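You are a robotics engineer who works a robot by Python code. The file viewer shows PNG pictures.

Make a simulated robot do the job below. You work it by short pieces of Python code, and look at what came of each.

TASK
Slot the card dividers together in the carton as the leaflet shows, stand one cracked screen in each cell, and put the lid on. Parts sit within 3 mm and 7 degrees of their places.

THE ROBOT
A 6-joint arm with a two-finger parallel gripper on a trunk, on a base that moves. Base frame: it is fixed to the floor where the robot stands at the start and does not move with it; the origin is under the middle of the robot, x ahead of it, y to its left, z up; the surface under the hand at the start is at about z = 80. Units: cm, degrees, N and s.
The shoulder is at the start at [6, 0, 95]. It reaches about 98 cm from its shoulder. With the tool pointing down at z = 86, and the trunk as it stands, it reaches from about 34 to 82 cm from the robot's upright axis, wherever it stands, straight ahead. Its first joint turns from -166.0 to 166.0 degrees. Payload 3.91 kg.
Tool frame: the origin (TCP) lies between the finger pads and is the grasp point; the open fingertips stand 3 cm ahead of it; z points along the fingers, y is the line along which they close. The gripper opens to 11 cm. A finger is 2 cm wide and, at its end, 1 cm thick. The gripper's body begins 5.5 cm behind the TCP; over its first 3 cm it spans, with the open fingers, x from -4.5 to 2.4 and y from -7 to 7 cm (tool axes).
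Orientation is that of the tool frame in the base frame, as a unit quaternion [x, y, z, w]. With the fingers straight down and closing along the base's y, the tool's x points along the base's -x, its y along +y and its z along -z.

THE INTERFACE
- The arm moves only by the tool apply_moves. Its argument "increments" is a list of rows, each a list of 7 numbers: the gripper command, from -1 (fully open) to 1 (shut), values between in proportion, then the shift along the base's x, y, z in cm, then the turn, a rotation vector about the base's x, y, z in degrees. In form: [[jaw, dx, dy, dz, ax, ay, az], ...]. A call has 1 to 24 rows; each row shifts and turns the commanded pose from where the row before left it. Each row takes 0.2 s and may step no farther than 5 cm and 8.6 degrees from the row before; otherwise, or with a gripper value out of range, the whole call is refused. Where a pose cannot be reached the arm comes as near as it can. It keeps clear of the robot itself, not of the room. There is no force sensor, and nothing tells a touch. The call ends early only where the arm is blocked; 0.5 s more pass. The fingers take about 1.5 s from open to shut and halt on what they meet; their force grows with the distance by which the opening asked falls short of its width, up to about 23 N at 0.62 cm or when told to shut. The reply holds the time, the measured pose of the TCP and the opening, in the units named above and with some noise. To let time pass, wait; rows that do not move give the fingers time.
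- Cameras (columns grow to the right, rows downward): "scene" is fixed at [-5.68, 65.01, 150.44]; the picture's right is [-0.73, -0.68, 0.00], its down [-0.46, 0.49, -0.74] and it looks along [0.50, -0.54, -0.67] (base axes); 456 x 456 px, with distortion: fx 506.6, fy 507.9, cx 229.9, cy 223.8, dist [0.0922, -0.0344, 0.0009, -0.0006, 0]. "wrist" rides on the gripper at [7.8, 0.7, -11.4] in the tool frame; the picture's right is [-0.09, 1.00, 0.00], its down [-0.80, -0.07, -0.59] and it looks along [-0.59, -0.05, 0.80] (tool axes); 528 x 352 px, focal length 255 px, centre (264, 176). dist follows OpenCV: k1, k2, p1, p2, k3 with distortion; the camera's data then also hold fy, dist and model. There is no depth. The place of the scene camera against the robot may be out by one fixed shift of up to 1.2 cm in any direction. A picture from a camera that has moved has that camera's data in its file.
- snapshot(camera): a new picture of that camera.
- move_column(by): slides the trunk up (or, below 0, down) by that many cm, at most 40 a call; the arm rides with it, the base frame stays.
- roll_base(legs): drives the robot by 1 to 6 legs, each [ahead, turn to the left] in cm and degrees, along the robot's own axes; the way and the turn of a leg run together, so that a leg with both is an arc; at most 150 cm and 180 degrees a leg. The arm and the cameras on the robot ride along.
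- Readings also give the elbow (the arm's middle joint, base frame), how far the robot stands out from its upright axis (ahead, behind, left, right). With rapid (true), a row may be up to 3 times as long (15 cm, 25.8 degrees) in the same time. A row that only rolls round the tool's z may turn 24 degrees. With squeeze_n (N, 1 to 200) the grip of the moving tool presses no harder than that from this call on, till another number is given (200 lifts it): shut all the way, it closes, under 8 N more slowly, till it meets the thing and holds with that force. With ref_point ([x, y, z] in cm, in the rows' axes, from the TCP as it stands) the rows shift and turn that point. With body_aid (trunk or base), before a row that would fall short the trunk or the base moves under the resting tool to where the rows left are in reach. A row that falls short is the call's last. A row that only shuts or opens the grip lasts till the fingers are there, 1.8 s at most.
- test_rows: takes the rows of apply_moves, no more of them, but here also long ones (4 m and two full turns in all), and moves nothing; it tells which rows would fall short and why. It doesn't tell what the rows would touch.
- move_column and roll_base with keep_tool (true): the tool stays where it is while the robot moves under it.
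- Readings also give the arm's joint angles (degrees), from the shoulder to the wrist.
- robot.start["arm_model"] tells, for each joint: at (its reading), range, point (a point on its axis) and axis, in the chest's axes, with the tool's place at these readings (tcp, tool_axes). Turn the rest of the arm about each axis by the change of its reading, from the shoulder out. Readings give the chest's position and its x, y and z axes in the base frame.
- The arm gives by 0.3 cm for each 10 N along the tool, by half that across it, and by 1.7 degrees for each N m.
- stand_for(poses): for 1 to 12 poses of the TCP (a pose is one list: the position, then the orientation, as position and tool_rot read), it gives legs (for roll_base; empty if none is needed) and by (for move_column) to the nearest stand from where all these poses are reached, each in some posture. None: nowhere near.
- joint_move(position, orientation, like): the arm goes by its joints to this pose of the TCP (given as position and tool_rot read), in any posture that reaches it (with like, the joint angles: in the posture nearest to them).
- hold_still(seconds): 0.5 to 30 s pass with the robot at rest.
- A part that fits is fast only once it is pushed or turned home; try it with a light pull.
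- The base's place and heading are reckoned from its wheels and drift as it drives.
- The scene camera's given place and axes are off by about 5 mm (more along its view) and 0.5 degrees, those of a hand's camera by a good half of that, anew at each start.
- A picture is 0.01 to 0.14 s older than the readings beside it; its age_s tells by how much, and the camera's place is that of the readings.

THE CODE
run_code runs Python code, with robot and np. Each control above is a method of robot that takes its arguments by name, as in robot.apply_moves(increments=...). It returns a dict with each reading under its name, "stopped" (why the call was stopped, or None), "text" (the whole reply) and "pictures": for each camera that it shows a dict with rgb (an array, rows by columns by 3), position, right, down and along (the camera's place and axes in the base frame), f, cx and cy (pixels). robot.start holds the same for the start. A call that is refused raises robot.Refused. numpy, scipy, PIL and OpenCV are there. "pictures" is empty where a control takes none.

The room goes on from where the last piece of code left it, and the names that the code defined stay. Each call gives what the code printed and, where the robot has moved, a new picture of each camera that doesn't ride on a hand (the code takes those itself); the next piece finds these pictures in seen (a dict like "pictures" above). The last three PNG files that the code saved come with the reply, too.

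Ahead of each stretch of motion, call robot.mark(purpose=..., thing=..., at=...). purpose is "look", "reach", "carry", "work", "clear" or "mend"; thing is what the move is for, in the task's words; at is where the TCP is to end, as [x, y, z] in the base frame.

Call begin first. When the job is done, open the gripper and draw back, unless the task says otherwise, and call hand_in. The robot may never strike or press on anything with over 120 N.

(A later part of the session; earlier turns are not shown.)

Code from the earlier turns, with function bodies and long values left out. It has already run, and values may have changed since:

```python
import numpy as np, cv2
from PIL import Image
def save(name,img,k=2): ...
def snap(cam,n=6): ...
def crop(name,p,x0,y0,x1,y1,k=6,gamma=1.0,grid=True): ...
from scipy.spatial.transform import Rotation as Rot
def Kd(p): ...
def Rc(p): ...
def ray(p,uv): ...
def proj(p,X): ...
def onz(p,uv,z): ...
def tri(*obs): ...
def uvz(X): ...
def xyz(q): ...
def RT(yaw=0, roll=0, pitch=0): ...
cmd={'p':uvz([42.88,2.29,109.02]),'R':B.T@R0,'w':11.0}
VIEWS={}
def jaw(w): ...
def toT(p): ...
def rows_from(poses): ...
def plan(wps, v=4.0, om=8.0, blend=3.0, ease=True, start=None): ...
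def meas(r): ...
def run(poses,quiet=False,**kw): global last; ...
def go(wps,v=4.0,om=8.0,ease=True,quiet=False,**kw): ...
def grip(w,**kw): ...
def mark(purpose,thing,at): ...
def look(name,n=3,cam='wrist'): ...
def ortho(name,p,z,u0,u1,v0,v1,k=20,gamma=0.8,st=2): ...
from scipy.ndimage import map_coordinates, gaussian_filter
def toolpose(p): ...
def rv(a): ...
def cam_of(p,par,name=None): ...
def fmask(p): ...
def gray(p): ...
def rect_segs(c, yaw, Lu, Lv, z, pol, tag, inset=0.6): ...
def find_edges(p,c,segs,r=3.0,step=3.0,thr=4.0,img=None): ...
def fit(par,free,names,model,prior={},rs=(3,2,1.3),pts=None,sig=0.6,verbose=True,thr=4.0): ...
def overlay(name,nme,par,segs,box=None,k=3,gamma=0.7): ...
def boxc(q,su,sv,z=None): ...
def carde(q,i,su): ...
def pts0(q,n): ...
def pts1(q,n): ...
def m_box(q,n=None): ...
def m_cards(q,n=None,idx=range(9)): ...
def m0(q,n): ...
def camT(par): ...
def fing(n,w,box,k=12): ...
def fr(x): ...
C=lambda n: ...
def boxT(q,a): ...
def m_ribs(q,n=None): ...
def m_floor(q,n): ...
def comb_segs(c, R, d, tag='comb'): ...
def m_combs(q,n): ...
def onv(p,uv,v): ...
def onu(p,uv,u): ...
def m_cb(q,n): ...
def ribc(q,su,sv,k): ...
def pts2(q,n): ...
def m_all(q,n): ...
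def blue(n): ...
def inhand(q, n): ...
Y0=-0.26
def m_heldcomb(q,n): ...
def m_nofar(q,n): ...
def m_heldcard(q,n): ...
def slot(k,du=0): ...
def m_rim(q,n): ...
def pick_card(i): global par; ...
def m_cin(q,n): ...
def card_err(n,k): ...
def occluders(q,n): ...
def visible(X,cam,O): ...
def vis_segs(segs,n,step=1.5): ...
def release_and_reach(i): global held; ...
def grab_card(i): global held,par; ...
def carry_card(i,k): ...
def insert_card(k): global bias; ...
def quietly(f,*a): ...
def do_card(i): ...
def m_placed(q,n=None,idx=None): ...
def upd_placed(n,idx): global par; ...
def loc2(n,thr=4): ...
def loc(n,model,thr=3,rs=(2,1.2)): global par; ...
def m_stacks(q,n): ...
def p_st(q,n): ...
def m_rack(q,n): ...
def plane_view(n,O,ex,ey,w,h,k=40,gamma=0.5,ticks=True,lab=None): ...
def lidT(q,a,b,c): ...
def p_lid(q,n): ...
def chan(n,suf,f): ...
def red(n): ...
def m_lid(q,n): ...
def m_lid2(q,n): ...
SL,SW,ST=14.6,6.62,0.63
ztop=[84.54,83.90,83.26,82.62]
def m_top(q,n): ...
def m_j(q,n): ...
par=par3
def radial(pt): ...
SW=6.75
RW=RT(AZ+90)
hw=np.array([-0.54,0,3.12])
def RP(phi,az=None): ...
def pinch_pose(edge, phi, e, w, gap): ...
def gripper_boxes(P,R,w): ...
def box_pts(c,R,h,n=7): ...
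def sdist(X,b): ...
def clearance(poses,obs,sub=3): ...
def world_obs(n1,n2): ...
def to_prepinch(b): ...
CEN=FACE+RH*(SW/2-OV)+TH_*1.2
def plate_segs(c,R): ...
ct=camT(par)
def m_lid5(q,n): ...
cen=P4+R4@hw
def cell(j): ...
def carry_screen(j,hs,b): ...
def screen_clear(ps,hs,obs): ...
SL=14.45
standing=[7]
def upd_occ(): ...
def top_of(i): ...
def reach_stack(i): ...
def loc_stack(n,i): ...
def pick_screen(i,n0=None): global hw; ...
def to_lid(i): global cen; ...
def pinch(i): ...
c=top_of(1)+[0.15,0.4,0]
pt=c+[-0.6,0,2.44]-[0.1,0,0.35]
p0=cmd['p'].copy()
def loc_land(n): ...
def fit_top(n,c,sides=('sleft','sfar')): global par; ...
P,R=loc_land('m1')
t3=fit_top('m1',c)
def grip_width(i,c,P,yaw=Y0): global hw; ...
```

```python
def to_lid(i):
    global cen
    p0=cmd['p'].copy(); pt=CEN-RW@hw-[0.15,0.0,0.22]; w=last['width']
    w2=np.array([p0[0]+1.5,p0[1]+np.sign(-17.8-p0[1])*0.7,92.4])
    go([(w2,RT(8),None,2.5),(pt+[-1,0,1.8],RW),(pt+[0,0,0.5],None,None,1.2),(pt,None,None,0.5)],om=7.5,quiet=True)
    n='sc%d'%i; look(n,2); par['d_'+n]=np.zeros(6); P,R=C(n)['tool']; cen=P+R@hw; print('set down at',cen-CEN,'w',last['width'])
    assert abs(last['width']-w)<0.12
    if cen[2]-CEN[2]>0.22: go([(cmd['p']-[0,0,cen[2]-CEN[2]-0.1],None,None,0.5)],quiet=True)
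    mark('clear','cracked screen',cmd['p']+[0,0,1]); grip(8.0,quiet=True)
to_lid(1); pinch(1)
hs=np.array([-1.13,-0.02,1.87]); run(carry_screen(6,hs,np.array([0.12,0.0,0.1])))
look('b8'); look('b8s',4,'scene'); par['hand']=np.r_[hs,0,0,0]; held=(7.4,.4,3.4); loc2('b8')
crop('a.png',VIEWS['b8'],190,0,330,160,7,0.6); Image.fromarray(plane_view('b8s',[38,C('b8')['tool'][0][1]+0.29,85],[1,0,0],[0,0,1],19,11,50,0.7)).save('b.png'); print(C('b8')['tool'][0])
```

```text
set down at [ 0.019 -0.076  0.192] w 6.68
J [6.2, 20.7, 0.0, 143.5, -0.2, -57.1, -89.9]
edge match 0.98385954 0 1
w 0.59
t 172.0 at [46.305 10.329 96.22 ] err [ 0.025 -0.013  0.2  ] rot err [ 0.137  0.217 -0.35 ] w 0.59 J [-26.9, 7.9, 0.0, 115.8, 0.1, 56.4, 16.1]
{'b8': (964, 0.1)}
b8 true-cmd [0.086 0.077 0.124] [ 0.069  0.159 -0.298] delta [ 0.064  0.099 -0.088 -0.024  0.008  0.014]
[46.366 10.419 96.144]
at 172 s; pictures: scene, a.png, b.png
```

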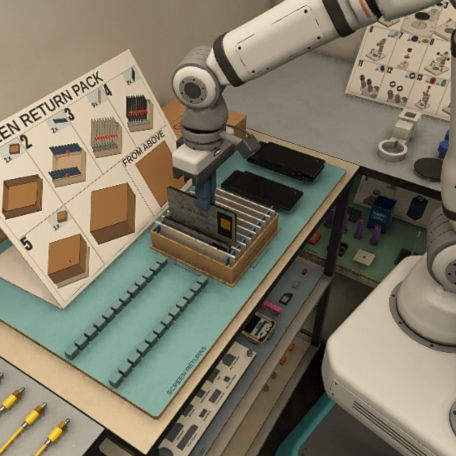

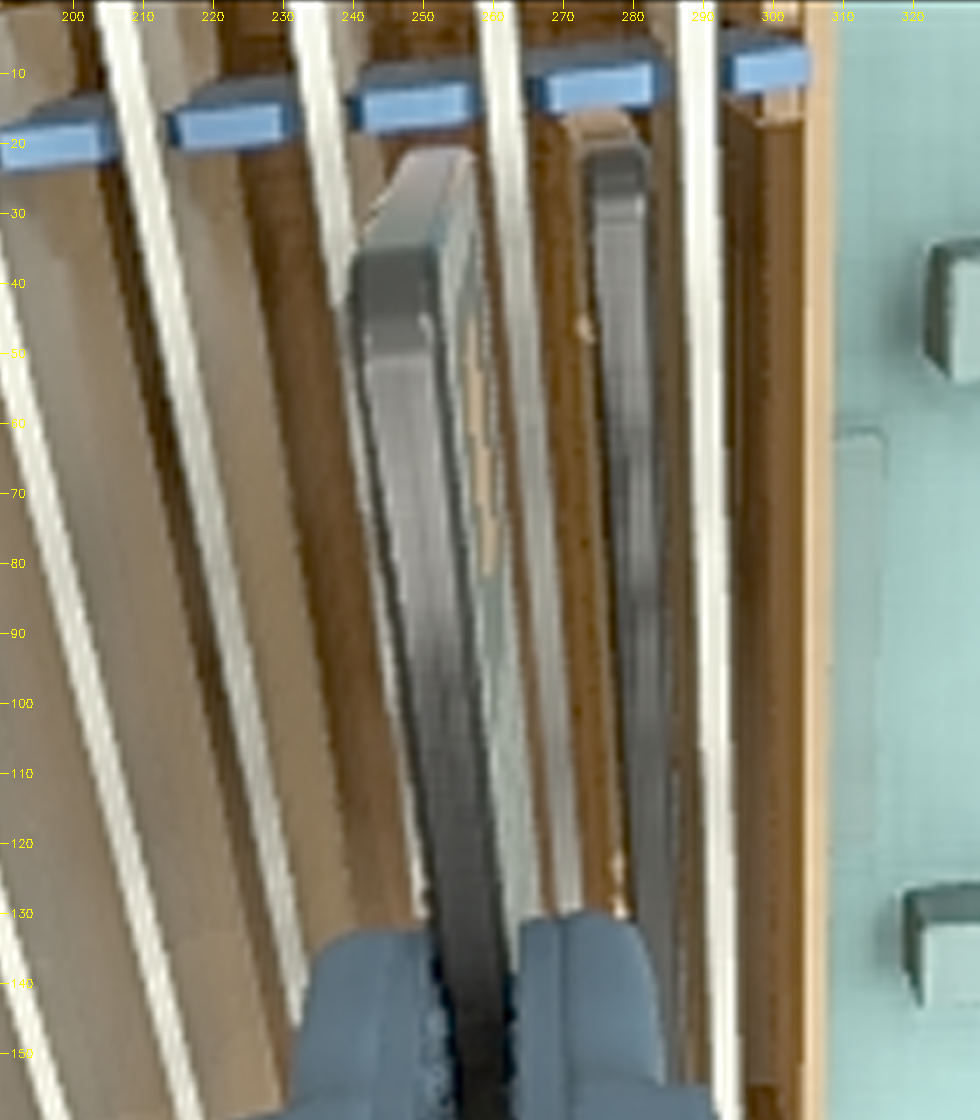

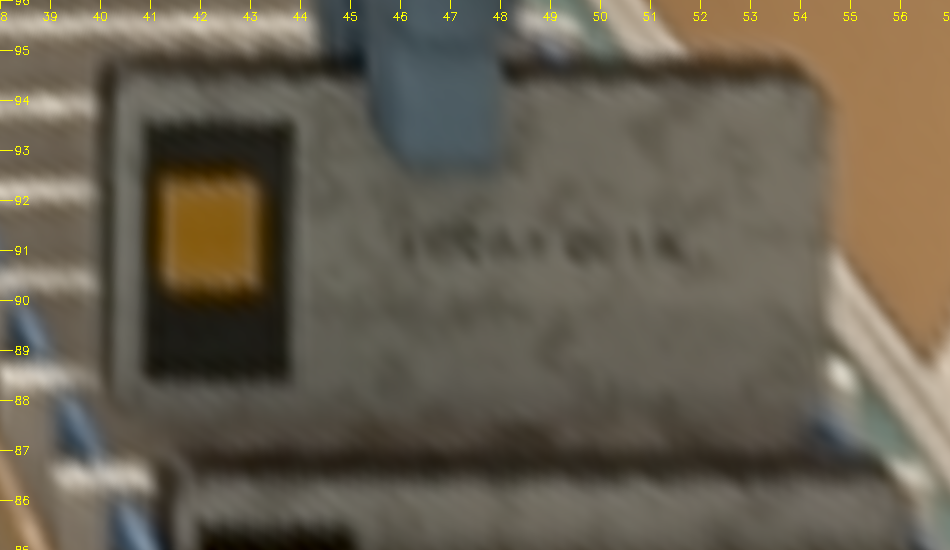

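```python
def screen_in_hand(n):
    rgb=VIEWS[n]['rgb']; rd=(rgb[...,0]-rgb[...,2])/(rgb.sum(2)+30); ys=[]
    for row in range(86,127,4):
        x0=proj(ct,[onz(ct,(262,row),8.6)[0],0.3,8.6])[0][0]; xs=np.arange(x0-3.5,x0+4.6,0.25)
        pr=np.mean([map_coordinates(rd,[np.full_like(xs,row+o),xs+0.1*o],order=1) for o in(-1,0,1)],0); g=pr[6:]-pr[:-6]; i=g.argmax()
        ys.append(onz(ct,(xs[i+3],row),8.6)[1])
    yb=np.median(ys)-0.3
    g=gaussian_filter(rgb.mean(2),0.6); col=g[26:46,242:249].mean(1); d=col[:-2]-col[2:]; i=d.argmax(); o=0.5*(d[i-1]-d[i+1])/(d[i-1]-2*d[i]+d[i+1]); row=27+i+o
    xe=onz(ct,(245.5,row),2.55)[0]
    print(n,'bottom y',round(yb,3),'spread',round(float(np.std(ys)),3),'corner row',round(row,1),'end x',round(xe,3)); return yb,xe
ya,xa=screen_in_hand('a8'); screen_in_hand('b8')
def insert_screen(j,n,zc=90.02):
    global held
    P,R=C(n)['tool']; yb,xe=screen_in_hand(n); assert abs(yb)<0.35 and abs(xe-xa)<0.5
    hb=np.array([6.1+(xe-xa)-SL/2,yb-ya-0.01,8.6]); bot=P+R@hb; d=cell(j)-bot; print('bottom',bot,'needs',d[:2]); assert np.abs(d[:2]).max()<0.45
    e=Rot.from_matrix(R@RT(par['box'][2]).T).as_rotvec(degrees=True); Rn=rv([0,0,-e[2]])@cmd['R']
    p0=cmd['p']+[d[0],d[1],0]
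    go([(p0+[0,0,-0.5],Rn,None,0.5),(p0+[0,0,-(P[2]-91.9)],None,None,1.2)],quiet=True)
    n='sf%d'%j; look(n,2); P,R=loc2(n); bot=P+R@hb; d=cell(j)-bot; print('half way: bottom',bot,'needs',d[:2],'TCP',P); assert np.abs(d[:2]).max()<0.25
    p0=cmd['p']+[d[0]*.7,d[1]*.8,0]
    go([(p0+[0,0,-(P[2]-90.5)],None,None,0.7),(p0+[0,0,-(P[2]-zc)],None,None,0.35)],quiet=True)
    n='sg%d'%j; look(n,2); P,R=loc2(n); bot=P+R@hb; print('seated: bottom',bot,'needs',(cell(j)-bot)[:2],'TCP',P); assert P[2]<90.4
    return P
insert_screen(6,'b8')
Image.fromarray(np.hstack([crop(None,VIEWS[n],220,5,320,160,6,0.6) for n in('sf6','sg6')])).save('c.png')
```

```text
a8 bottom y 0.058 spread 0.008 corner row 35.2 end x 6.058
b8 bottom y 0.118 spread 0.007 corner row 35.0 end x 6.068
b8 bottom y 0.118 spread 0.007 corner row 35.0 end x 6.068
bottom [47.458 10.47  87.54 ] needs [ 0.072 -0.152]
{'sf6': (1069, 0.13)}
sf6 true-cmd [0.134 0.133 0.171] [ 0.078  0.059 -0.017] delta [-0.073  0.179 -0.077 -0.041  0.025 -0.068]
half way: bottom [47.593 10.386 83.346] needs [-0.063 -0.068] TCP [46.486 10.323 91.947]
{'sg6': (1069, 0.12)}
sg6 true-cmd [0.147 0.082 0.336] [ 0.064 -0.082 -0.01 ] delta [ 0.077  0.16  -0.098 -0.02   0.011 -0.144]
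seated: bottom [47.582 10.279 81.587] needs [-0.053  0.039] TCP [46.455 10.218 90.186]
at 175 s; pictures: scene, c.png
```

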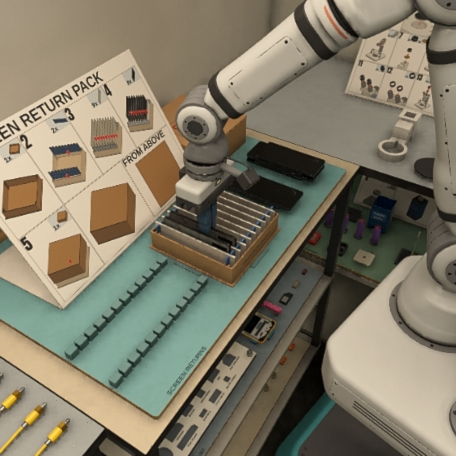

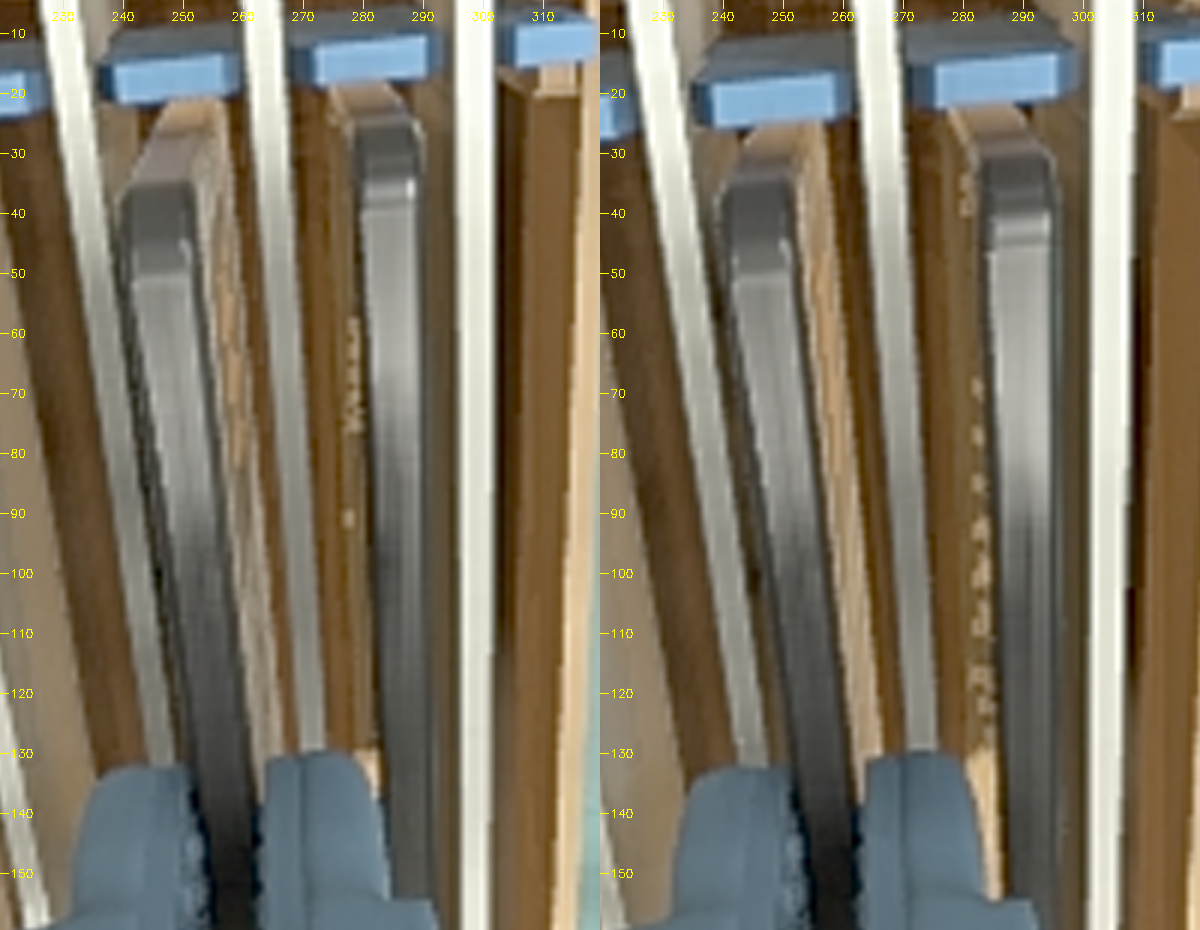

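```python
def release_screen(j):
    global held
    mark('clear','cracked screen',cmd['p']+[0,0,3]); grip(0.85,quiet=True); held=None; standing.append(j); upd_occ()
def reach_stack(i):
    p0=cmd['p'].copy(); c=top_of(i); pt=c+[-0.2,0,2.43]-[0.08,0,0.35]
    go([(p0+[0,0,2.3],None,None,0.9)],quiet=True)
    look('up%d'%i,2)
    mark('reach','cracked screen',c+[-0.2,0,2.43])
    go([(p0+[0,-1.0,3.6],None,None,2.0),(np.r_[pt[:2],93.0]+[0,1.5,0],RT(Y0),8.0),(pt+[0,0,3.5],None,None,3),(pt+[0,0,1.3],None,None,2.0)],quiet=True)
def take(i):
    n='sa%d'%i; look(n,2); P,R=loc_land(n); c=top_of(i); t3=fit_top(n,c,('sleft','sright','sfar')); print('top',t3,'nominal',c)
    assert np.abs(t3[:2]-c[:2]).max()<0.4
    grip_width(i,np.array([t3[0],t3[1],c[2]]),P)
def hover(j):
    global held
    run(carry_screen(j,hs,np.array([0.08,0.15,0.1])),quiet=True)
    n='se%d'%j; look(n,2); par['hand']=np.r_[hs,0,0,0]; held=(7.4,.4,3.4); loc2(n); return n
release_screen(6); reach_stack(2); quietly(take,2)
crop('a.png',VIEWS['up2'],190,0,330,160,5,0.6); crop('b.png',VIEWS['sl2s'],130,130,330,280,6,0.55)
```

```text
top [ 45.42  -10.811  -0.068] nominal [ 45.42 -10.79  83.26]
grip at [-0.039 -0.033 -0.046]
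w 6.71
hw [-0.239  0.     3.014]
w 6.71
at 182 s; pictures: scene, a.png, b.png
```

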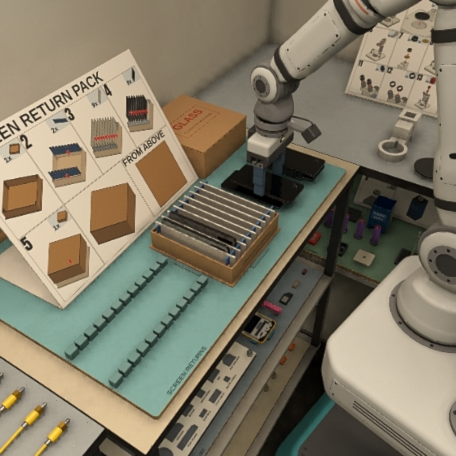

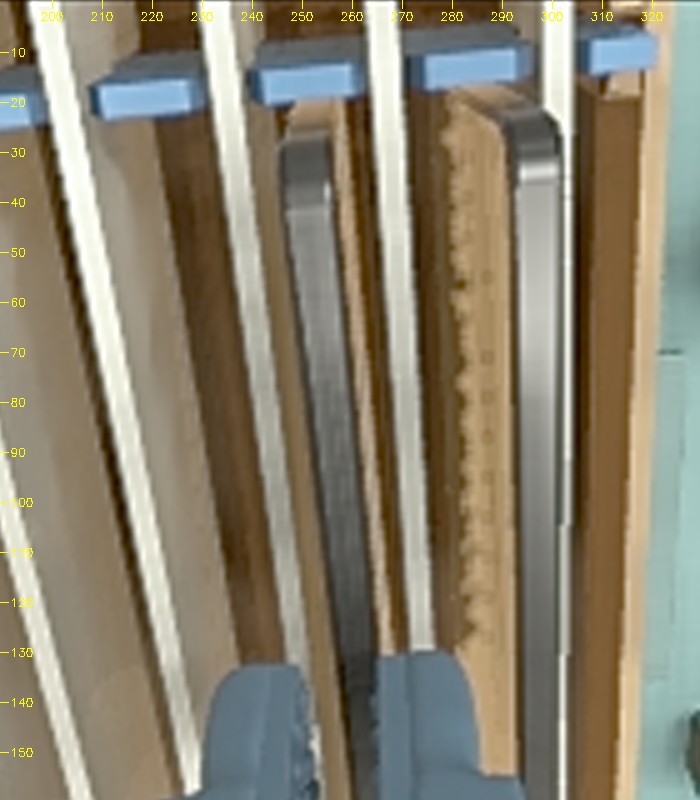

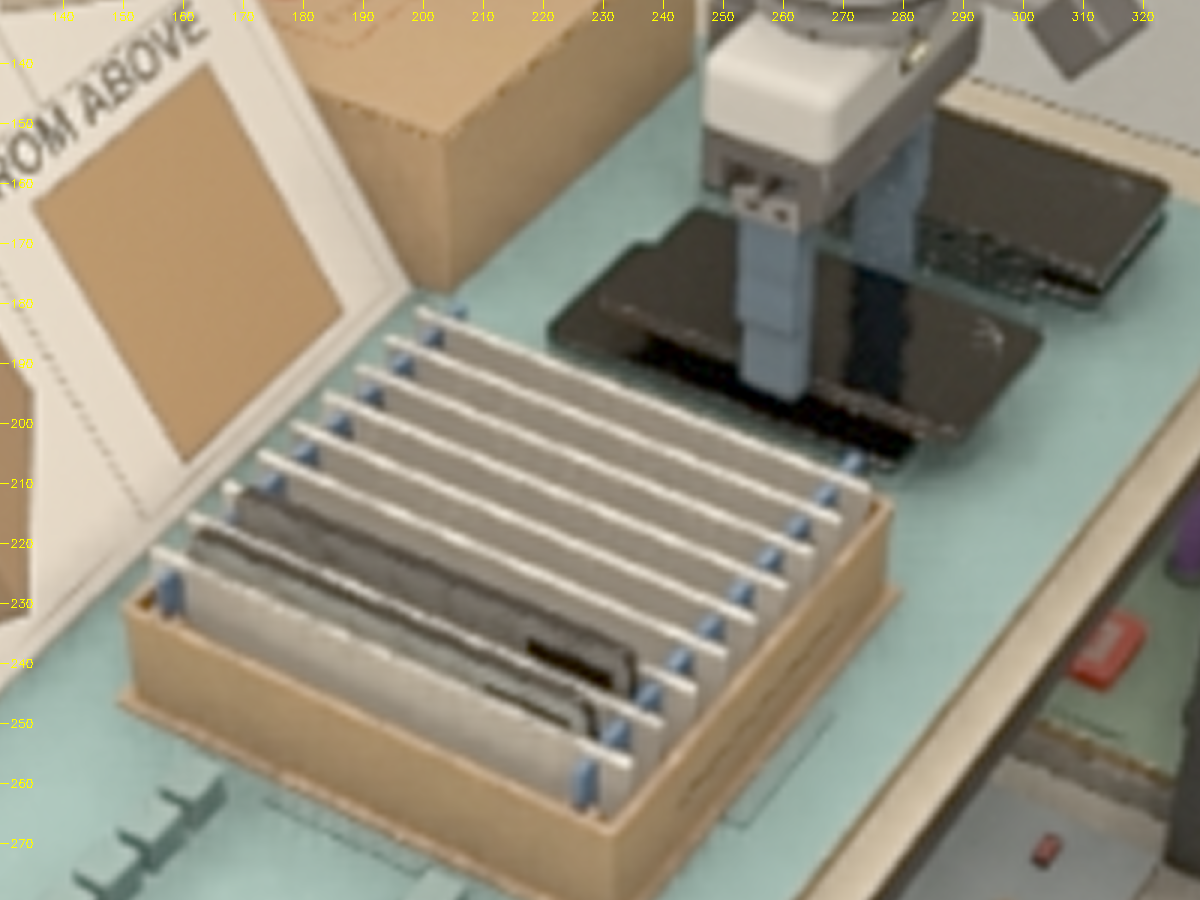

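```python
P,R=loc2('up2'); print(P)
c=C('up2')
print('top7',[onz(c,a,88.25)[1]-cell(7)[1] for a in[(292,60),(302.3,60),(293,120),(302.3,120)]])
print('bottom7',[onz(c,a,81.55)[1]-cell(7)[1] for a in[(280.5,60),(283,120)]])
print('top6',[onz(c,a,88.25)[1]-cell(6)[1] for a in[(249,60),(258.5,60),(255.7,120),(263.5,120)]])
Image.fromarray(np.vstack([plane_view(n,[38.5,14.6,88.25],[1,0,0],[0,-1,0],12,6,90,0.6) for n in('sg6','up2')])).save('a.png')
print(VIEWS['up2']['width'],VIEWS['up1']['width'])
```

```text
{'up2': (1057, 0.12)}
up2 true-cmd [0.196 0.034 0.131] [ 0.056 -0.132 -0.015] delta [ 0.018  0.085 -0.172 -0.032 -0.012 -0.124]
[46.505 10.171 92.281]
top7 [np.float64(0.3003972174309908), np.float64(0.8649329633360701), np.float64(0.2911785788544101), np.float64(0.8769764872952202)]
bottom7 [np.float64(-0.019452956548844824), np.float64(-0.0321723490282686)]
top6 [np.float64(-0.2632096901440715), np.float64(0.2570457828050614), np.float64(-0.2651171523288518), np.float64(0.22578571377973056)]
0.8 0.77
at 182 s; pictures: a.png
```

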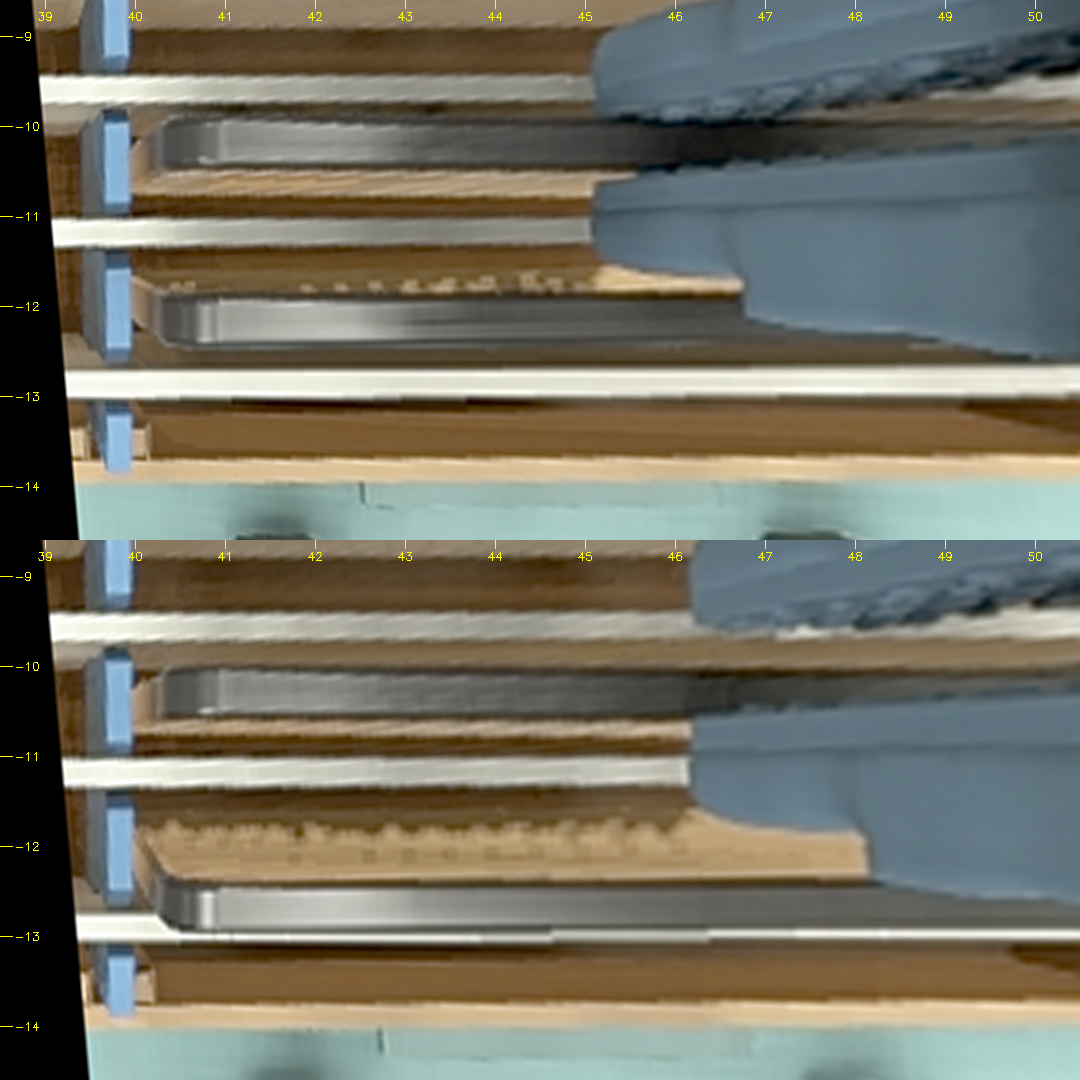

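```python
def insert_screen(j,n,zc=90.05,tilt=2.5):
    P,R=C(n)['tool']; yb,xe=screen_in_hand(n); assert abs(yb)<0.35 and abs(xe-xa)<0.5
    hb=np.array([6.1+(xe-xa)-SL/2,yb-ya-0.01,8.6]); bot=P+R@hb; d=cell(j)-bot; print('bottom',bot,'needs',d[:2]); assert np.abs(d[:2]).max()<0.45
    e=Rot.from_matrix(R@RT(par['box'][2]).T).as_rotvec(degrees=True); th=tilt-np.degrees((hb[1]+0.03)/6.75)-e[0]
    Rn=rv([0,0,-e[2]])@cmd['R']; Rt=rv([th,0,0])@Rn; sh=Rn@hb-Rt@hb
    p0=cmd['p']+[d[0],d[1],0]
    go([(p0+[0,0,-0.5],Rn,None,0.5),(p0+sh+[0,0,-(P[2]-91.9)],Rt,None,1.2)],quiet=True)
    n='sf%d'%j; look(n,2); P,R=loc2(n); bot=P+R@hb; d=cell(j)-bot; print('half way: bottom',bot,'needs',d[:2],'TCP',P); assert np.abs(d[:2]).max()<0.25
    p0=cmd['p']+[d[0]*.7,d[1]*.8,0]
    go([(p0+[0,0,-(P[2]-90.5)],None,None,0.7),(p0+[0,0,-(P[2]-zc)],None,None,0.35)],quiet=True)
    n='sg%d'%j; look(n,2); P,R=loc2(n); bot=P+R@hb; print('seated: bottom',bot,'needs',(cell(j)-bot)[:2],'TCP',P); assert P[2]<90.4
    return P
def step(i,j):
    to_lid(i); pinch(i); n=hover(j); insert_screen(j,n)
quietly(step,2,5)
release_screen(5); look('sr5',2); loc2('sr5'); print(last['width'])
Image.fromarray(np.vstack([plane_view(n,[38.5,13.6,88.25],[1,0,0],[0,-1,0],12,7,80,0.6) for n in('sg5','sr5')])).save('a.png')
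```

```text
set down at [-0.08  -0.021  0.133] w 6.71
J [6.0, 20.7, 0.0, 143.8, 0.0, -57.4, -90.0]
edge match 0.95984995 -3 -3
w 0.62
se5 bottom y 0.152 spread 0.01 corner row 29.9 end x 6.275
bottom [47.316  8.675 87.592] needs [ 0.208 -0.149]
half way: bottom [47.573  8.461 83.281] needs [-0.049  0.066] TCP [46.651  8.185 91.875]
seated: bottom [47.609  8.569 81.678] needs [-0.086 -0.043] TCP [46.68   8.263 90.27 ]
{'sr5': (957, 0.16)}
sr5 true-cmd [0.189 0.199 0.11 ] [-0.171 -0.199 -0.296] delta [ 0.027  0.068 -0.087 -0.021 -0.019 -0.054]
0.76
at 201 s; pictures: scene, a.png
```

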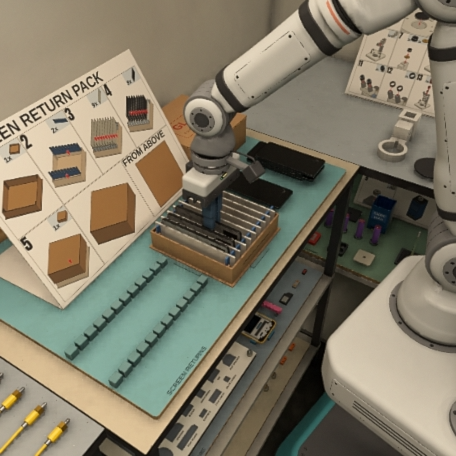

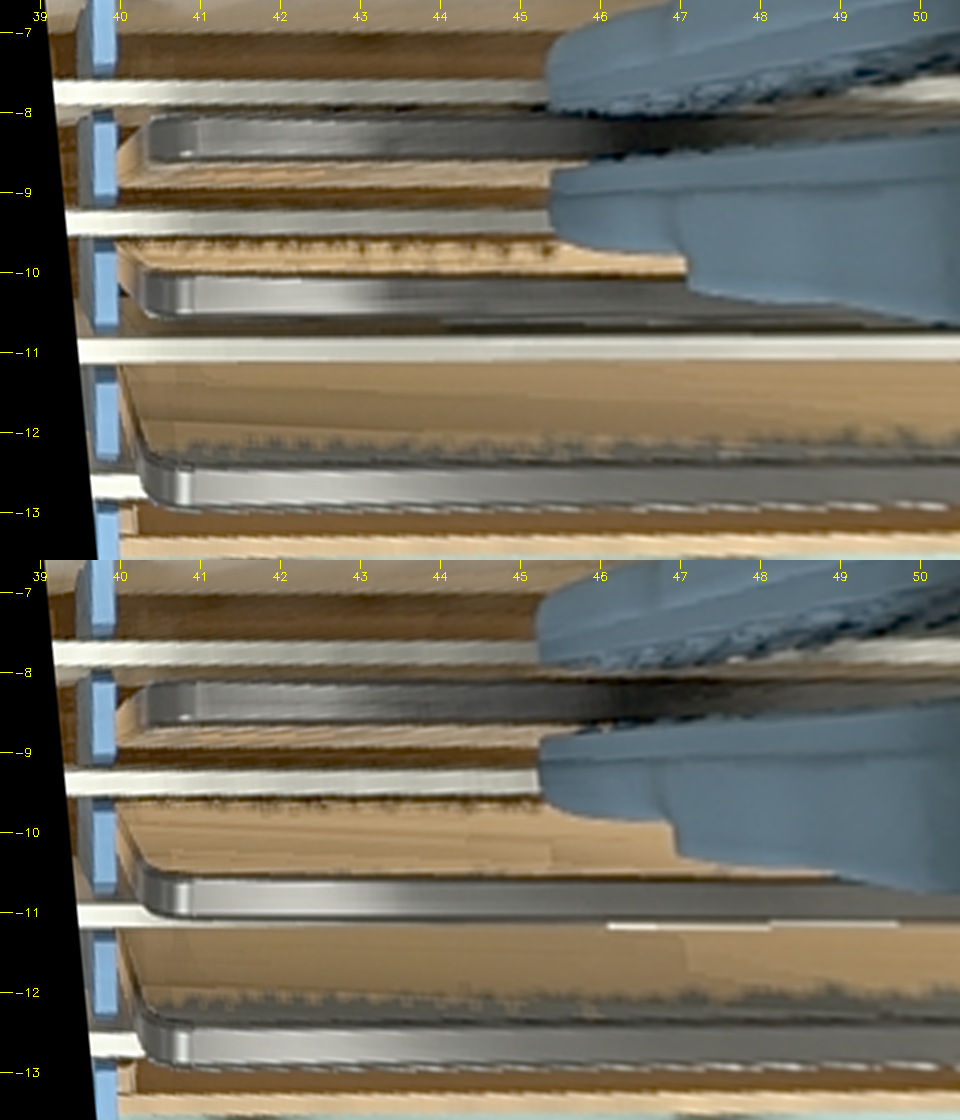

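```python
def tops(n,js,us=(42,44.5)):
    # lateral place of each standing screen's top edge, from its two long edges
    out={}
    for j in js:
        vs=cell(j)[1]+np.arange(-1.3,1.31,0.02); X=np.array([[u,v,88.27] for u in np.linspace(*us,12) for v in vs]); q=proj(C(n),X)
        rgb=np.stack([map_coordinates(VIEWS[n]['rgb'][...,k],[q[:,1],q[:,0]],order=1) for k in range(3)],-1).reshape(12,len(vs),3).mean(0)
        sat=(rgb[:,0]-rgb[:,2])/(rgb.sum(1)+20); lum=rgb.mean(1); m=(sat<0.045)&(lum<175)
        sc=np.convolve(m.astype(float),np.ones(28)/28,'same'); i=np.where(sc>=sc.max()-1e-6)[0].mean(); out[j]=(round(float(vs[int(i)]-cell(j)[1]),2),round(float(sc.max()),2))
    return out
p0=cmd['p'].copy()
mark('mend','cracked screen',[47,cell(6)[1]+0.52,91.25])
go([(p0+[0,0,2.0],None,None,0.8),([46.85,cell(6)[1]+0.4,91.9],RT(Y0),0.0,1.0)])
look('r0',2); P,R=loc2('r0'); print(P,tops('r0',[5,6,7]))
Image.fromarray(plane_view('r0',[38.5,13.6,88.25],[1,0,0],[0,-1,0],12,7,80,0.6)).save('a.png')
```

```text
t 203.1 at [46.991 10.815 92.09 ] err [0.141 0.097 0.19 ] rot err [ 0.091 -0.24   0.068] w 0.0 J [-27.2, 11.7, 0.0, 117.9, 0.0, 50.2, 16.3]
{'r0': (1058, 0.17)}
r0 true-cmd [0.158 0.101 0.211] [ 0.107 -0.266  0.012] delta [ 0.031  0.038 -0.037 -0.015 -0.023 -0.028]
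[47.008 10.819 92.111] {5: (0.1, 0.82), 6: (0.64, 0.79), 7: (-0.18, 0.82)}
at 203 s; pictures: scene, a.png
```

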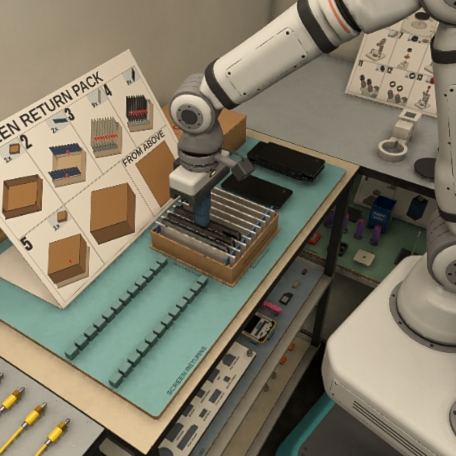

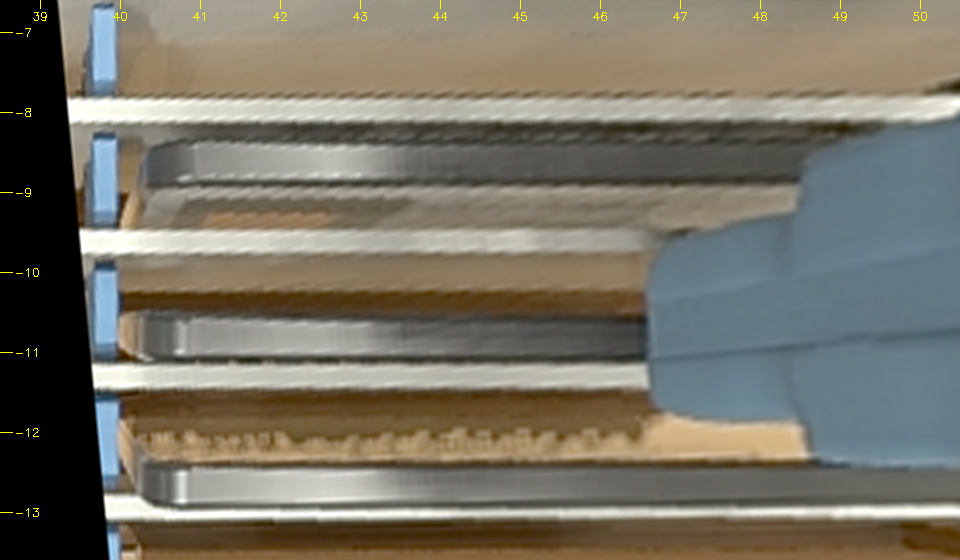

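```python
p0=cmd['p'].copy()
go([(p0+[0,0,-0.95],None,None,0.35)]); look('r1',2); P,R=loc2('r1'); print(P)
go([(cmd['p']+[0,-0.56,0],None,None,0.2)]); look('r2',2); P,R=loc2('r2'); print(P)
Image.fromarray(np.vstack([plane_view(n,[38.5,13.6,88.25],[1,0,0],[0,-1,0],12,6,80,0.6) for n in('r1','r2')])).save('a.png')
```

```text
t 204.3 at [47.088 10.684 91.15 ] err [ 0.238 -0.034  0.2  ] rot err [ 0.091 -0.24   0.068] w 0.0 J [-27.2, 12.6, 0.0, 118.6, 0.0, 48.6, 16.3]
{'r1': (1059, 0.15)}
r1 true-cmd [0.227 0.071 0.171] [ 0.081 -0.276  0.01 ] delta [-0.004  0.102 -0.094  0.007 -0.021 -0.007]
[47.077 10.789 91.121]
t 205.2 at [47.064 10.353 91.25 ] err [0.214 0.195 0.3  ] rot err [ 0.091 -0.24   0.068] w 0.0 J [-26.6, 12.4, 0.0, 118.8, 0.1, 48.6, 15.6]
{'r2': (1053, 0.16)}
r2 true-cmd [0.188 0.183 0.216] [ 0.109 -0.3    0.016] delta [-0.003  0.02  -0.086 -0.009 -0.024  0.003]
[47.038 10.342 91.166]
at 205 s; pictures: scene, a.png
```

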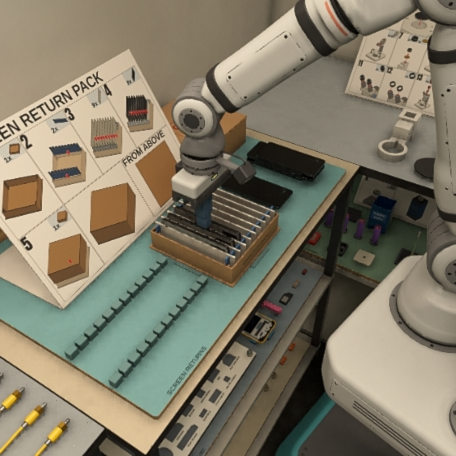

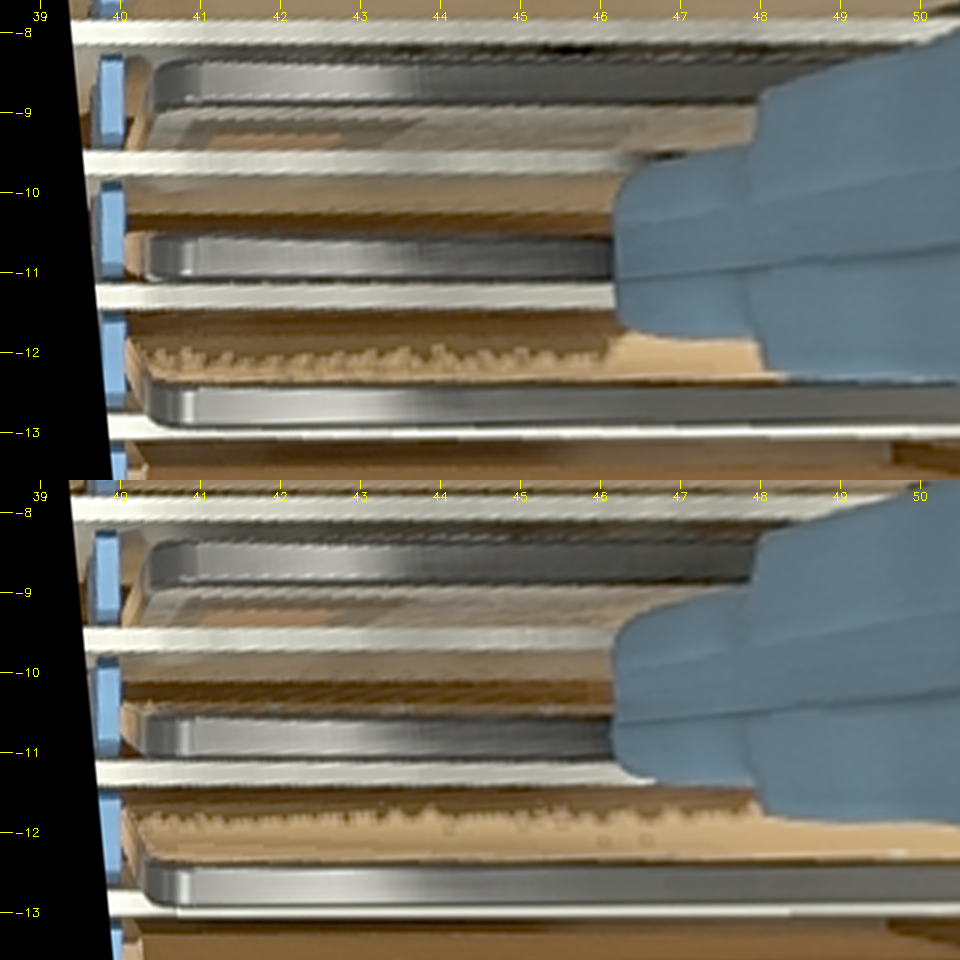

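```python
p0=cmd['p'].copy()
go([(p0+[0,0.62,0.1],None,None,0.4),(p0+[0,0.62,-0.3],None,None,0.3)]); look('r1',2); P,R=loc2('r1'); print(P)
go([(cmd['p']+[0,-0.62,0],None,None,0.2)]); look('r2',2); P,R=loc2('r2'); print(P)
Image.fromarray(np.vstack([plane_view(n,[38.5,13.6,88.25],[1,0,0],[0,-1,0],12,6,80,0.6) for n in('r1','r2')])).save('a.png')
```

```text
t 206.6 at [47.14 11.   91.03] err [0.29  0.222 0.38 ] rot err [ 0.091 -0.24   0.068] w 0.0 J [-27.4, 12.8, 0.0, 118.5, 0.0, 48.4, 16.5]
{'r1': (1069, 0.2)}
r1 true-cmd [0.227 0.125 0.314] [ 0.148 -0.338  0.045] delta [-0.002 -0.04  -0.098  0.059 -0.035  0.018]
[47.077 10.903 90.964]
t 207.9 at [47.064 10.251 90.96 ] err [0.214 0.093 0.31 ] rot err [ 0.091 -0.24   0.068] w 0.0 J [-26.5, 12.6, 0.0, 118.8, 0.1, 48.3, 15.6]
{'r2': (1045, 0.16)}
r2 true-cmd [0.229 0.131 0.341] [ 0.224 -0.38   0.1  ] delta [-0.007  0.079 -0.063  0.083 -0.021  0.071]
[47.079 10.29  90.991]
at 208 s; pictures: scene, a.png
```

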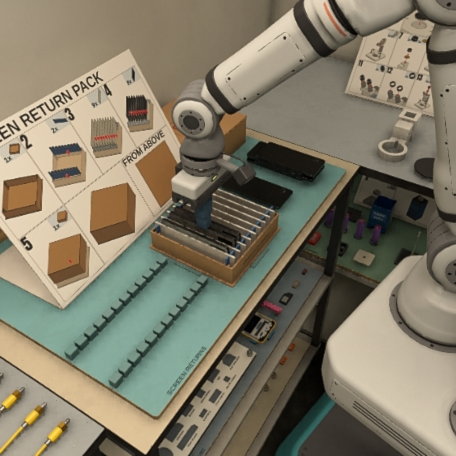

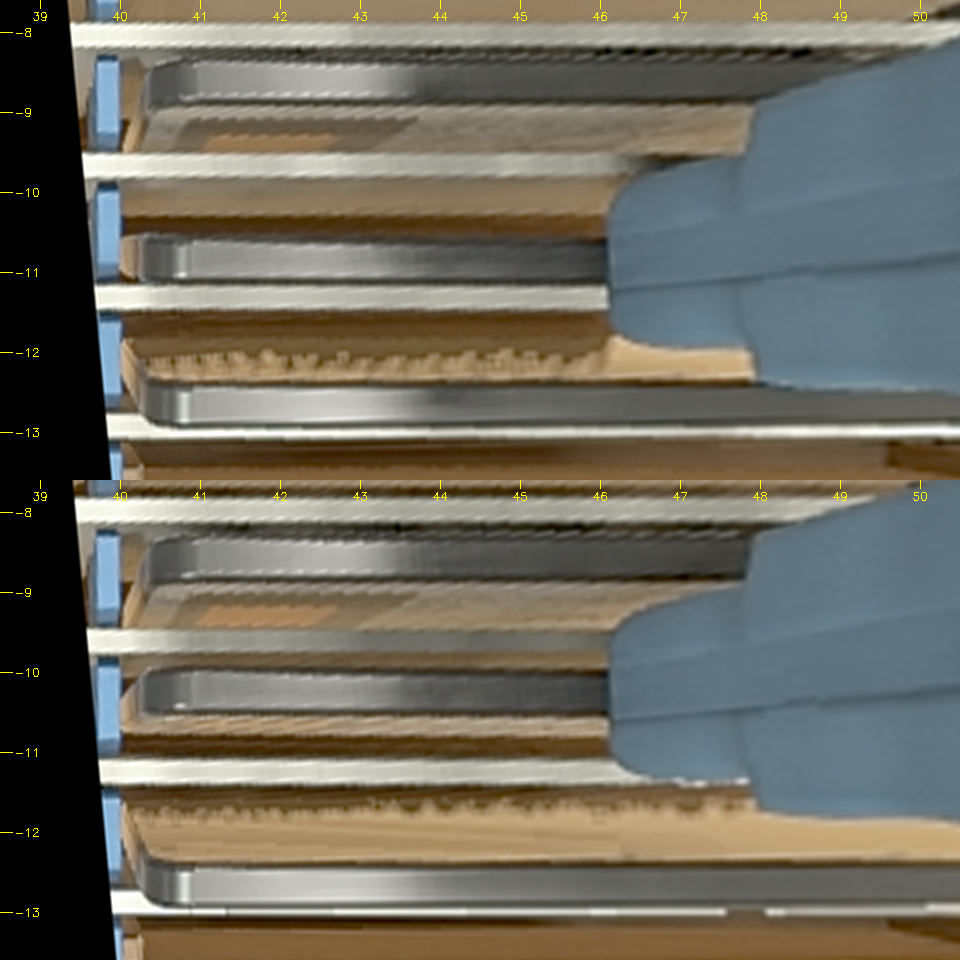

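```python
p0=cmd['p'].copy(); v7=12.68-0.12
mark('mend','cracked screen',[47,cell(7)[1],91.0])
go([(p0+[0,0.03,1.0],None,None,0.4),([p0[0],v7,p0[2]+1.0],None,None,1.0),([p0[0],v7,p0[2]],None,None,0.35)]); look('r3',2); P,R=loc2('r3'); print(P)
go([(cmd['p']+[0,-0.56,0],None,None,0.2)]); look('r4',2); P,R=loc2('r4'); print(P)
Image.fromarray(np.vstack([plane_view(n,[38.5,13.6,88.25],[1,0,0],[0,-1,0],12,6,80,0.6) for n in('r3','r4')])).save('a.png')
```

```text
t 209.9 at [46.951 12.637 90.97 ] err [0.101 0.077 0.32 ] rot err [ 0.091 -0.24   0.068] w 0.0 J [-29.6, 13.4, 0.0, 117.8, 0.0, 48.5, 18.7]
{'r3': (946, 0.13)}
r3 true-cmd [0.12  0.045 0.282] [ 0.098 -0.359 -0.06 ] delta [ 0.003 -0.014 -0.158  0.042  0.006 -0.065]
[46.97  12.605 90.932]
t 210.9 at [47.005 11.975 91.03 ] err [ 0.155 -0.025  0.38 ] rot err [ 0.091 -0.24   0.068] w 0.0 J [-28.8, 13.1, 0.0, 118.1, 0.1, 48.4, 17.9]
{'r4': (994, 0.15)}
r4 true-cmd [0.141 0.057 0.344] [ 0.187 -0.38   0.008] delta [-0.034  0.085 -0.023  0.106 -0.008 -0.002]
[46.991 12.057 90.994]
at 211 s; pictures: scene, a.png
```

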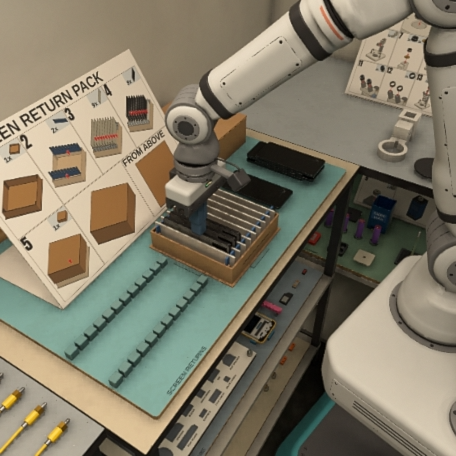

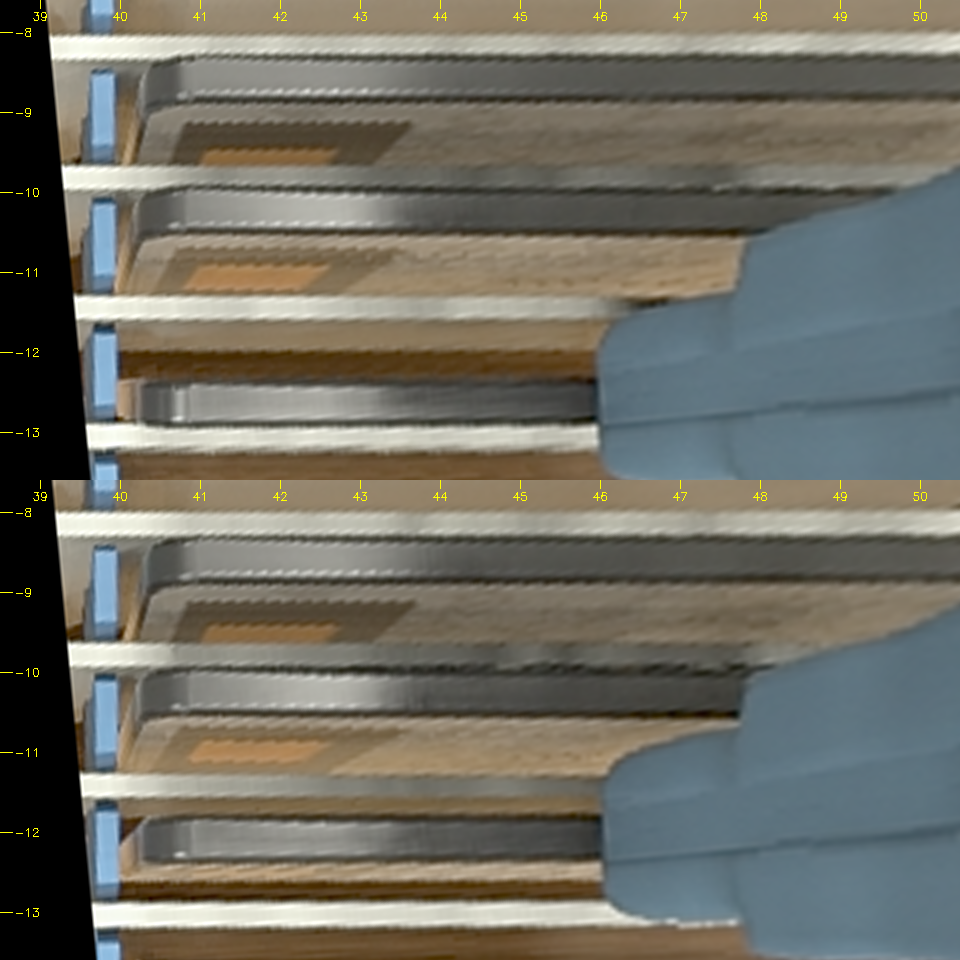

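```python
def grip_width(i,c,P,yaw=Y0):
    global hw
    pt=c+[-0.2,0,2.38]
    go([(cmd['p']+pt-P,RT(yaw+0.1),None,0.9)],quiet=True)
    n='sb%d'%i; look(n,2); P,R=loc_land(n); print('grip at',P-pt)
    for k in range(2):
        if -0.09<P[2]-pt[2]<0.09: break
        go([(cmd['p']+(pt-P)*[0,0,1],None,None,0.5)],quiet=True); look(n,2); P,R=loc_land(n); print('grip at',P-pt)
    assert -0.1<P[2]-pt[2]<0.1 and np.abs(P-pt).max()<0.4
    grip(0.0,squeeze_n=14,quiet=True); w=last['width']; print('w',w); assert 6.5<w<6.9
    hw=np.array([-(c[0]-P[0]),0,P[2]-(c[2]-ST)]); print('hw',hw)
    mark('carry','cracked screen',CEN-RW@hw)
    go([(cmd['p']+[0,0,1.8],None,None,0.9)],quiet=True); print('w',last['width']); assert abs(last['width']-w)<0.12
    look('sl%d'%i,2); look('sl%ds'%i,3,'scene')
def release_screen(j):
    global held
    mark('clear','cracked screen',cmd['p']+[0,0,3]); grip(1.03,quiet=True); held=None; standing.append(j); upd_occ(); print('released, w',last['width'])
reach_stack(3); quietly(take,3)
loc2('up3'); Image.fromarray(plane_view('up3',[38.5,13.6,88.25],[1,0,0],[0,-1,0],12,6,80,0.6)).save('a.png'); crop('b.png',VIEWS['sl3s'],130,130,330,280,6,0.55)
```

```text
top [ 47.82  -10.726  -0.366] nominal [ 47.82 -10.79  82.62]
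grip at [-0.011  0.042 -0.016]
w 6.7
hw [-0.211  0.     2.994]
w 6.69
{'up3': (988, 0.13)}
up3 true-cmd [ 0.115 -0.016  0.09 ] [ 0.156 -0.283  0.003] delta [-0.02   0.08  -0.063  0.06  -0.01  -0.02 ]
at 218 s; pictures: scene, a.png, b.png
```

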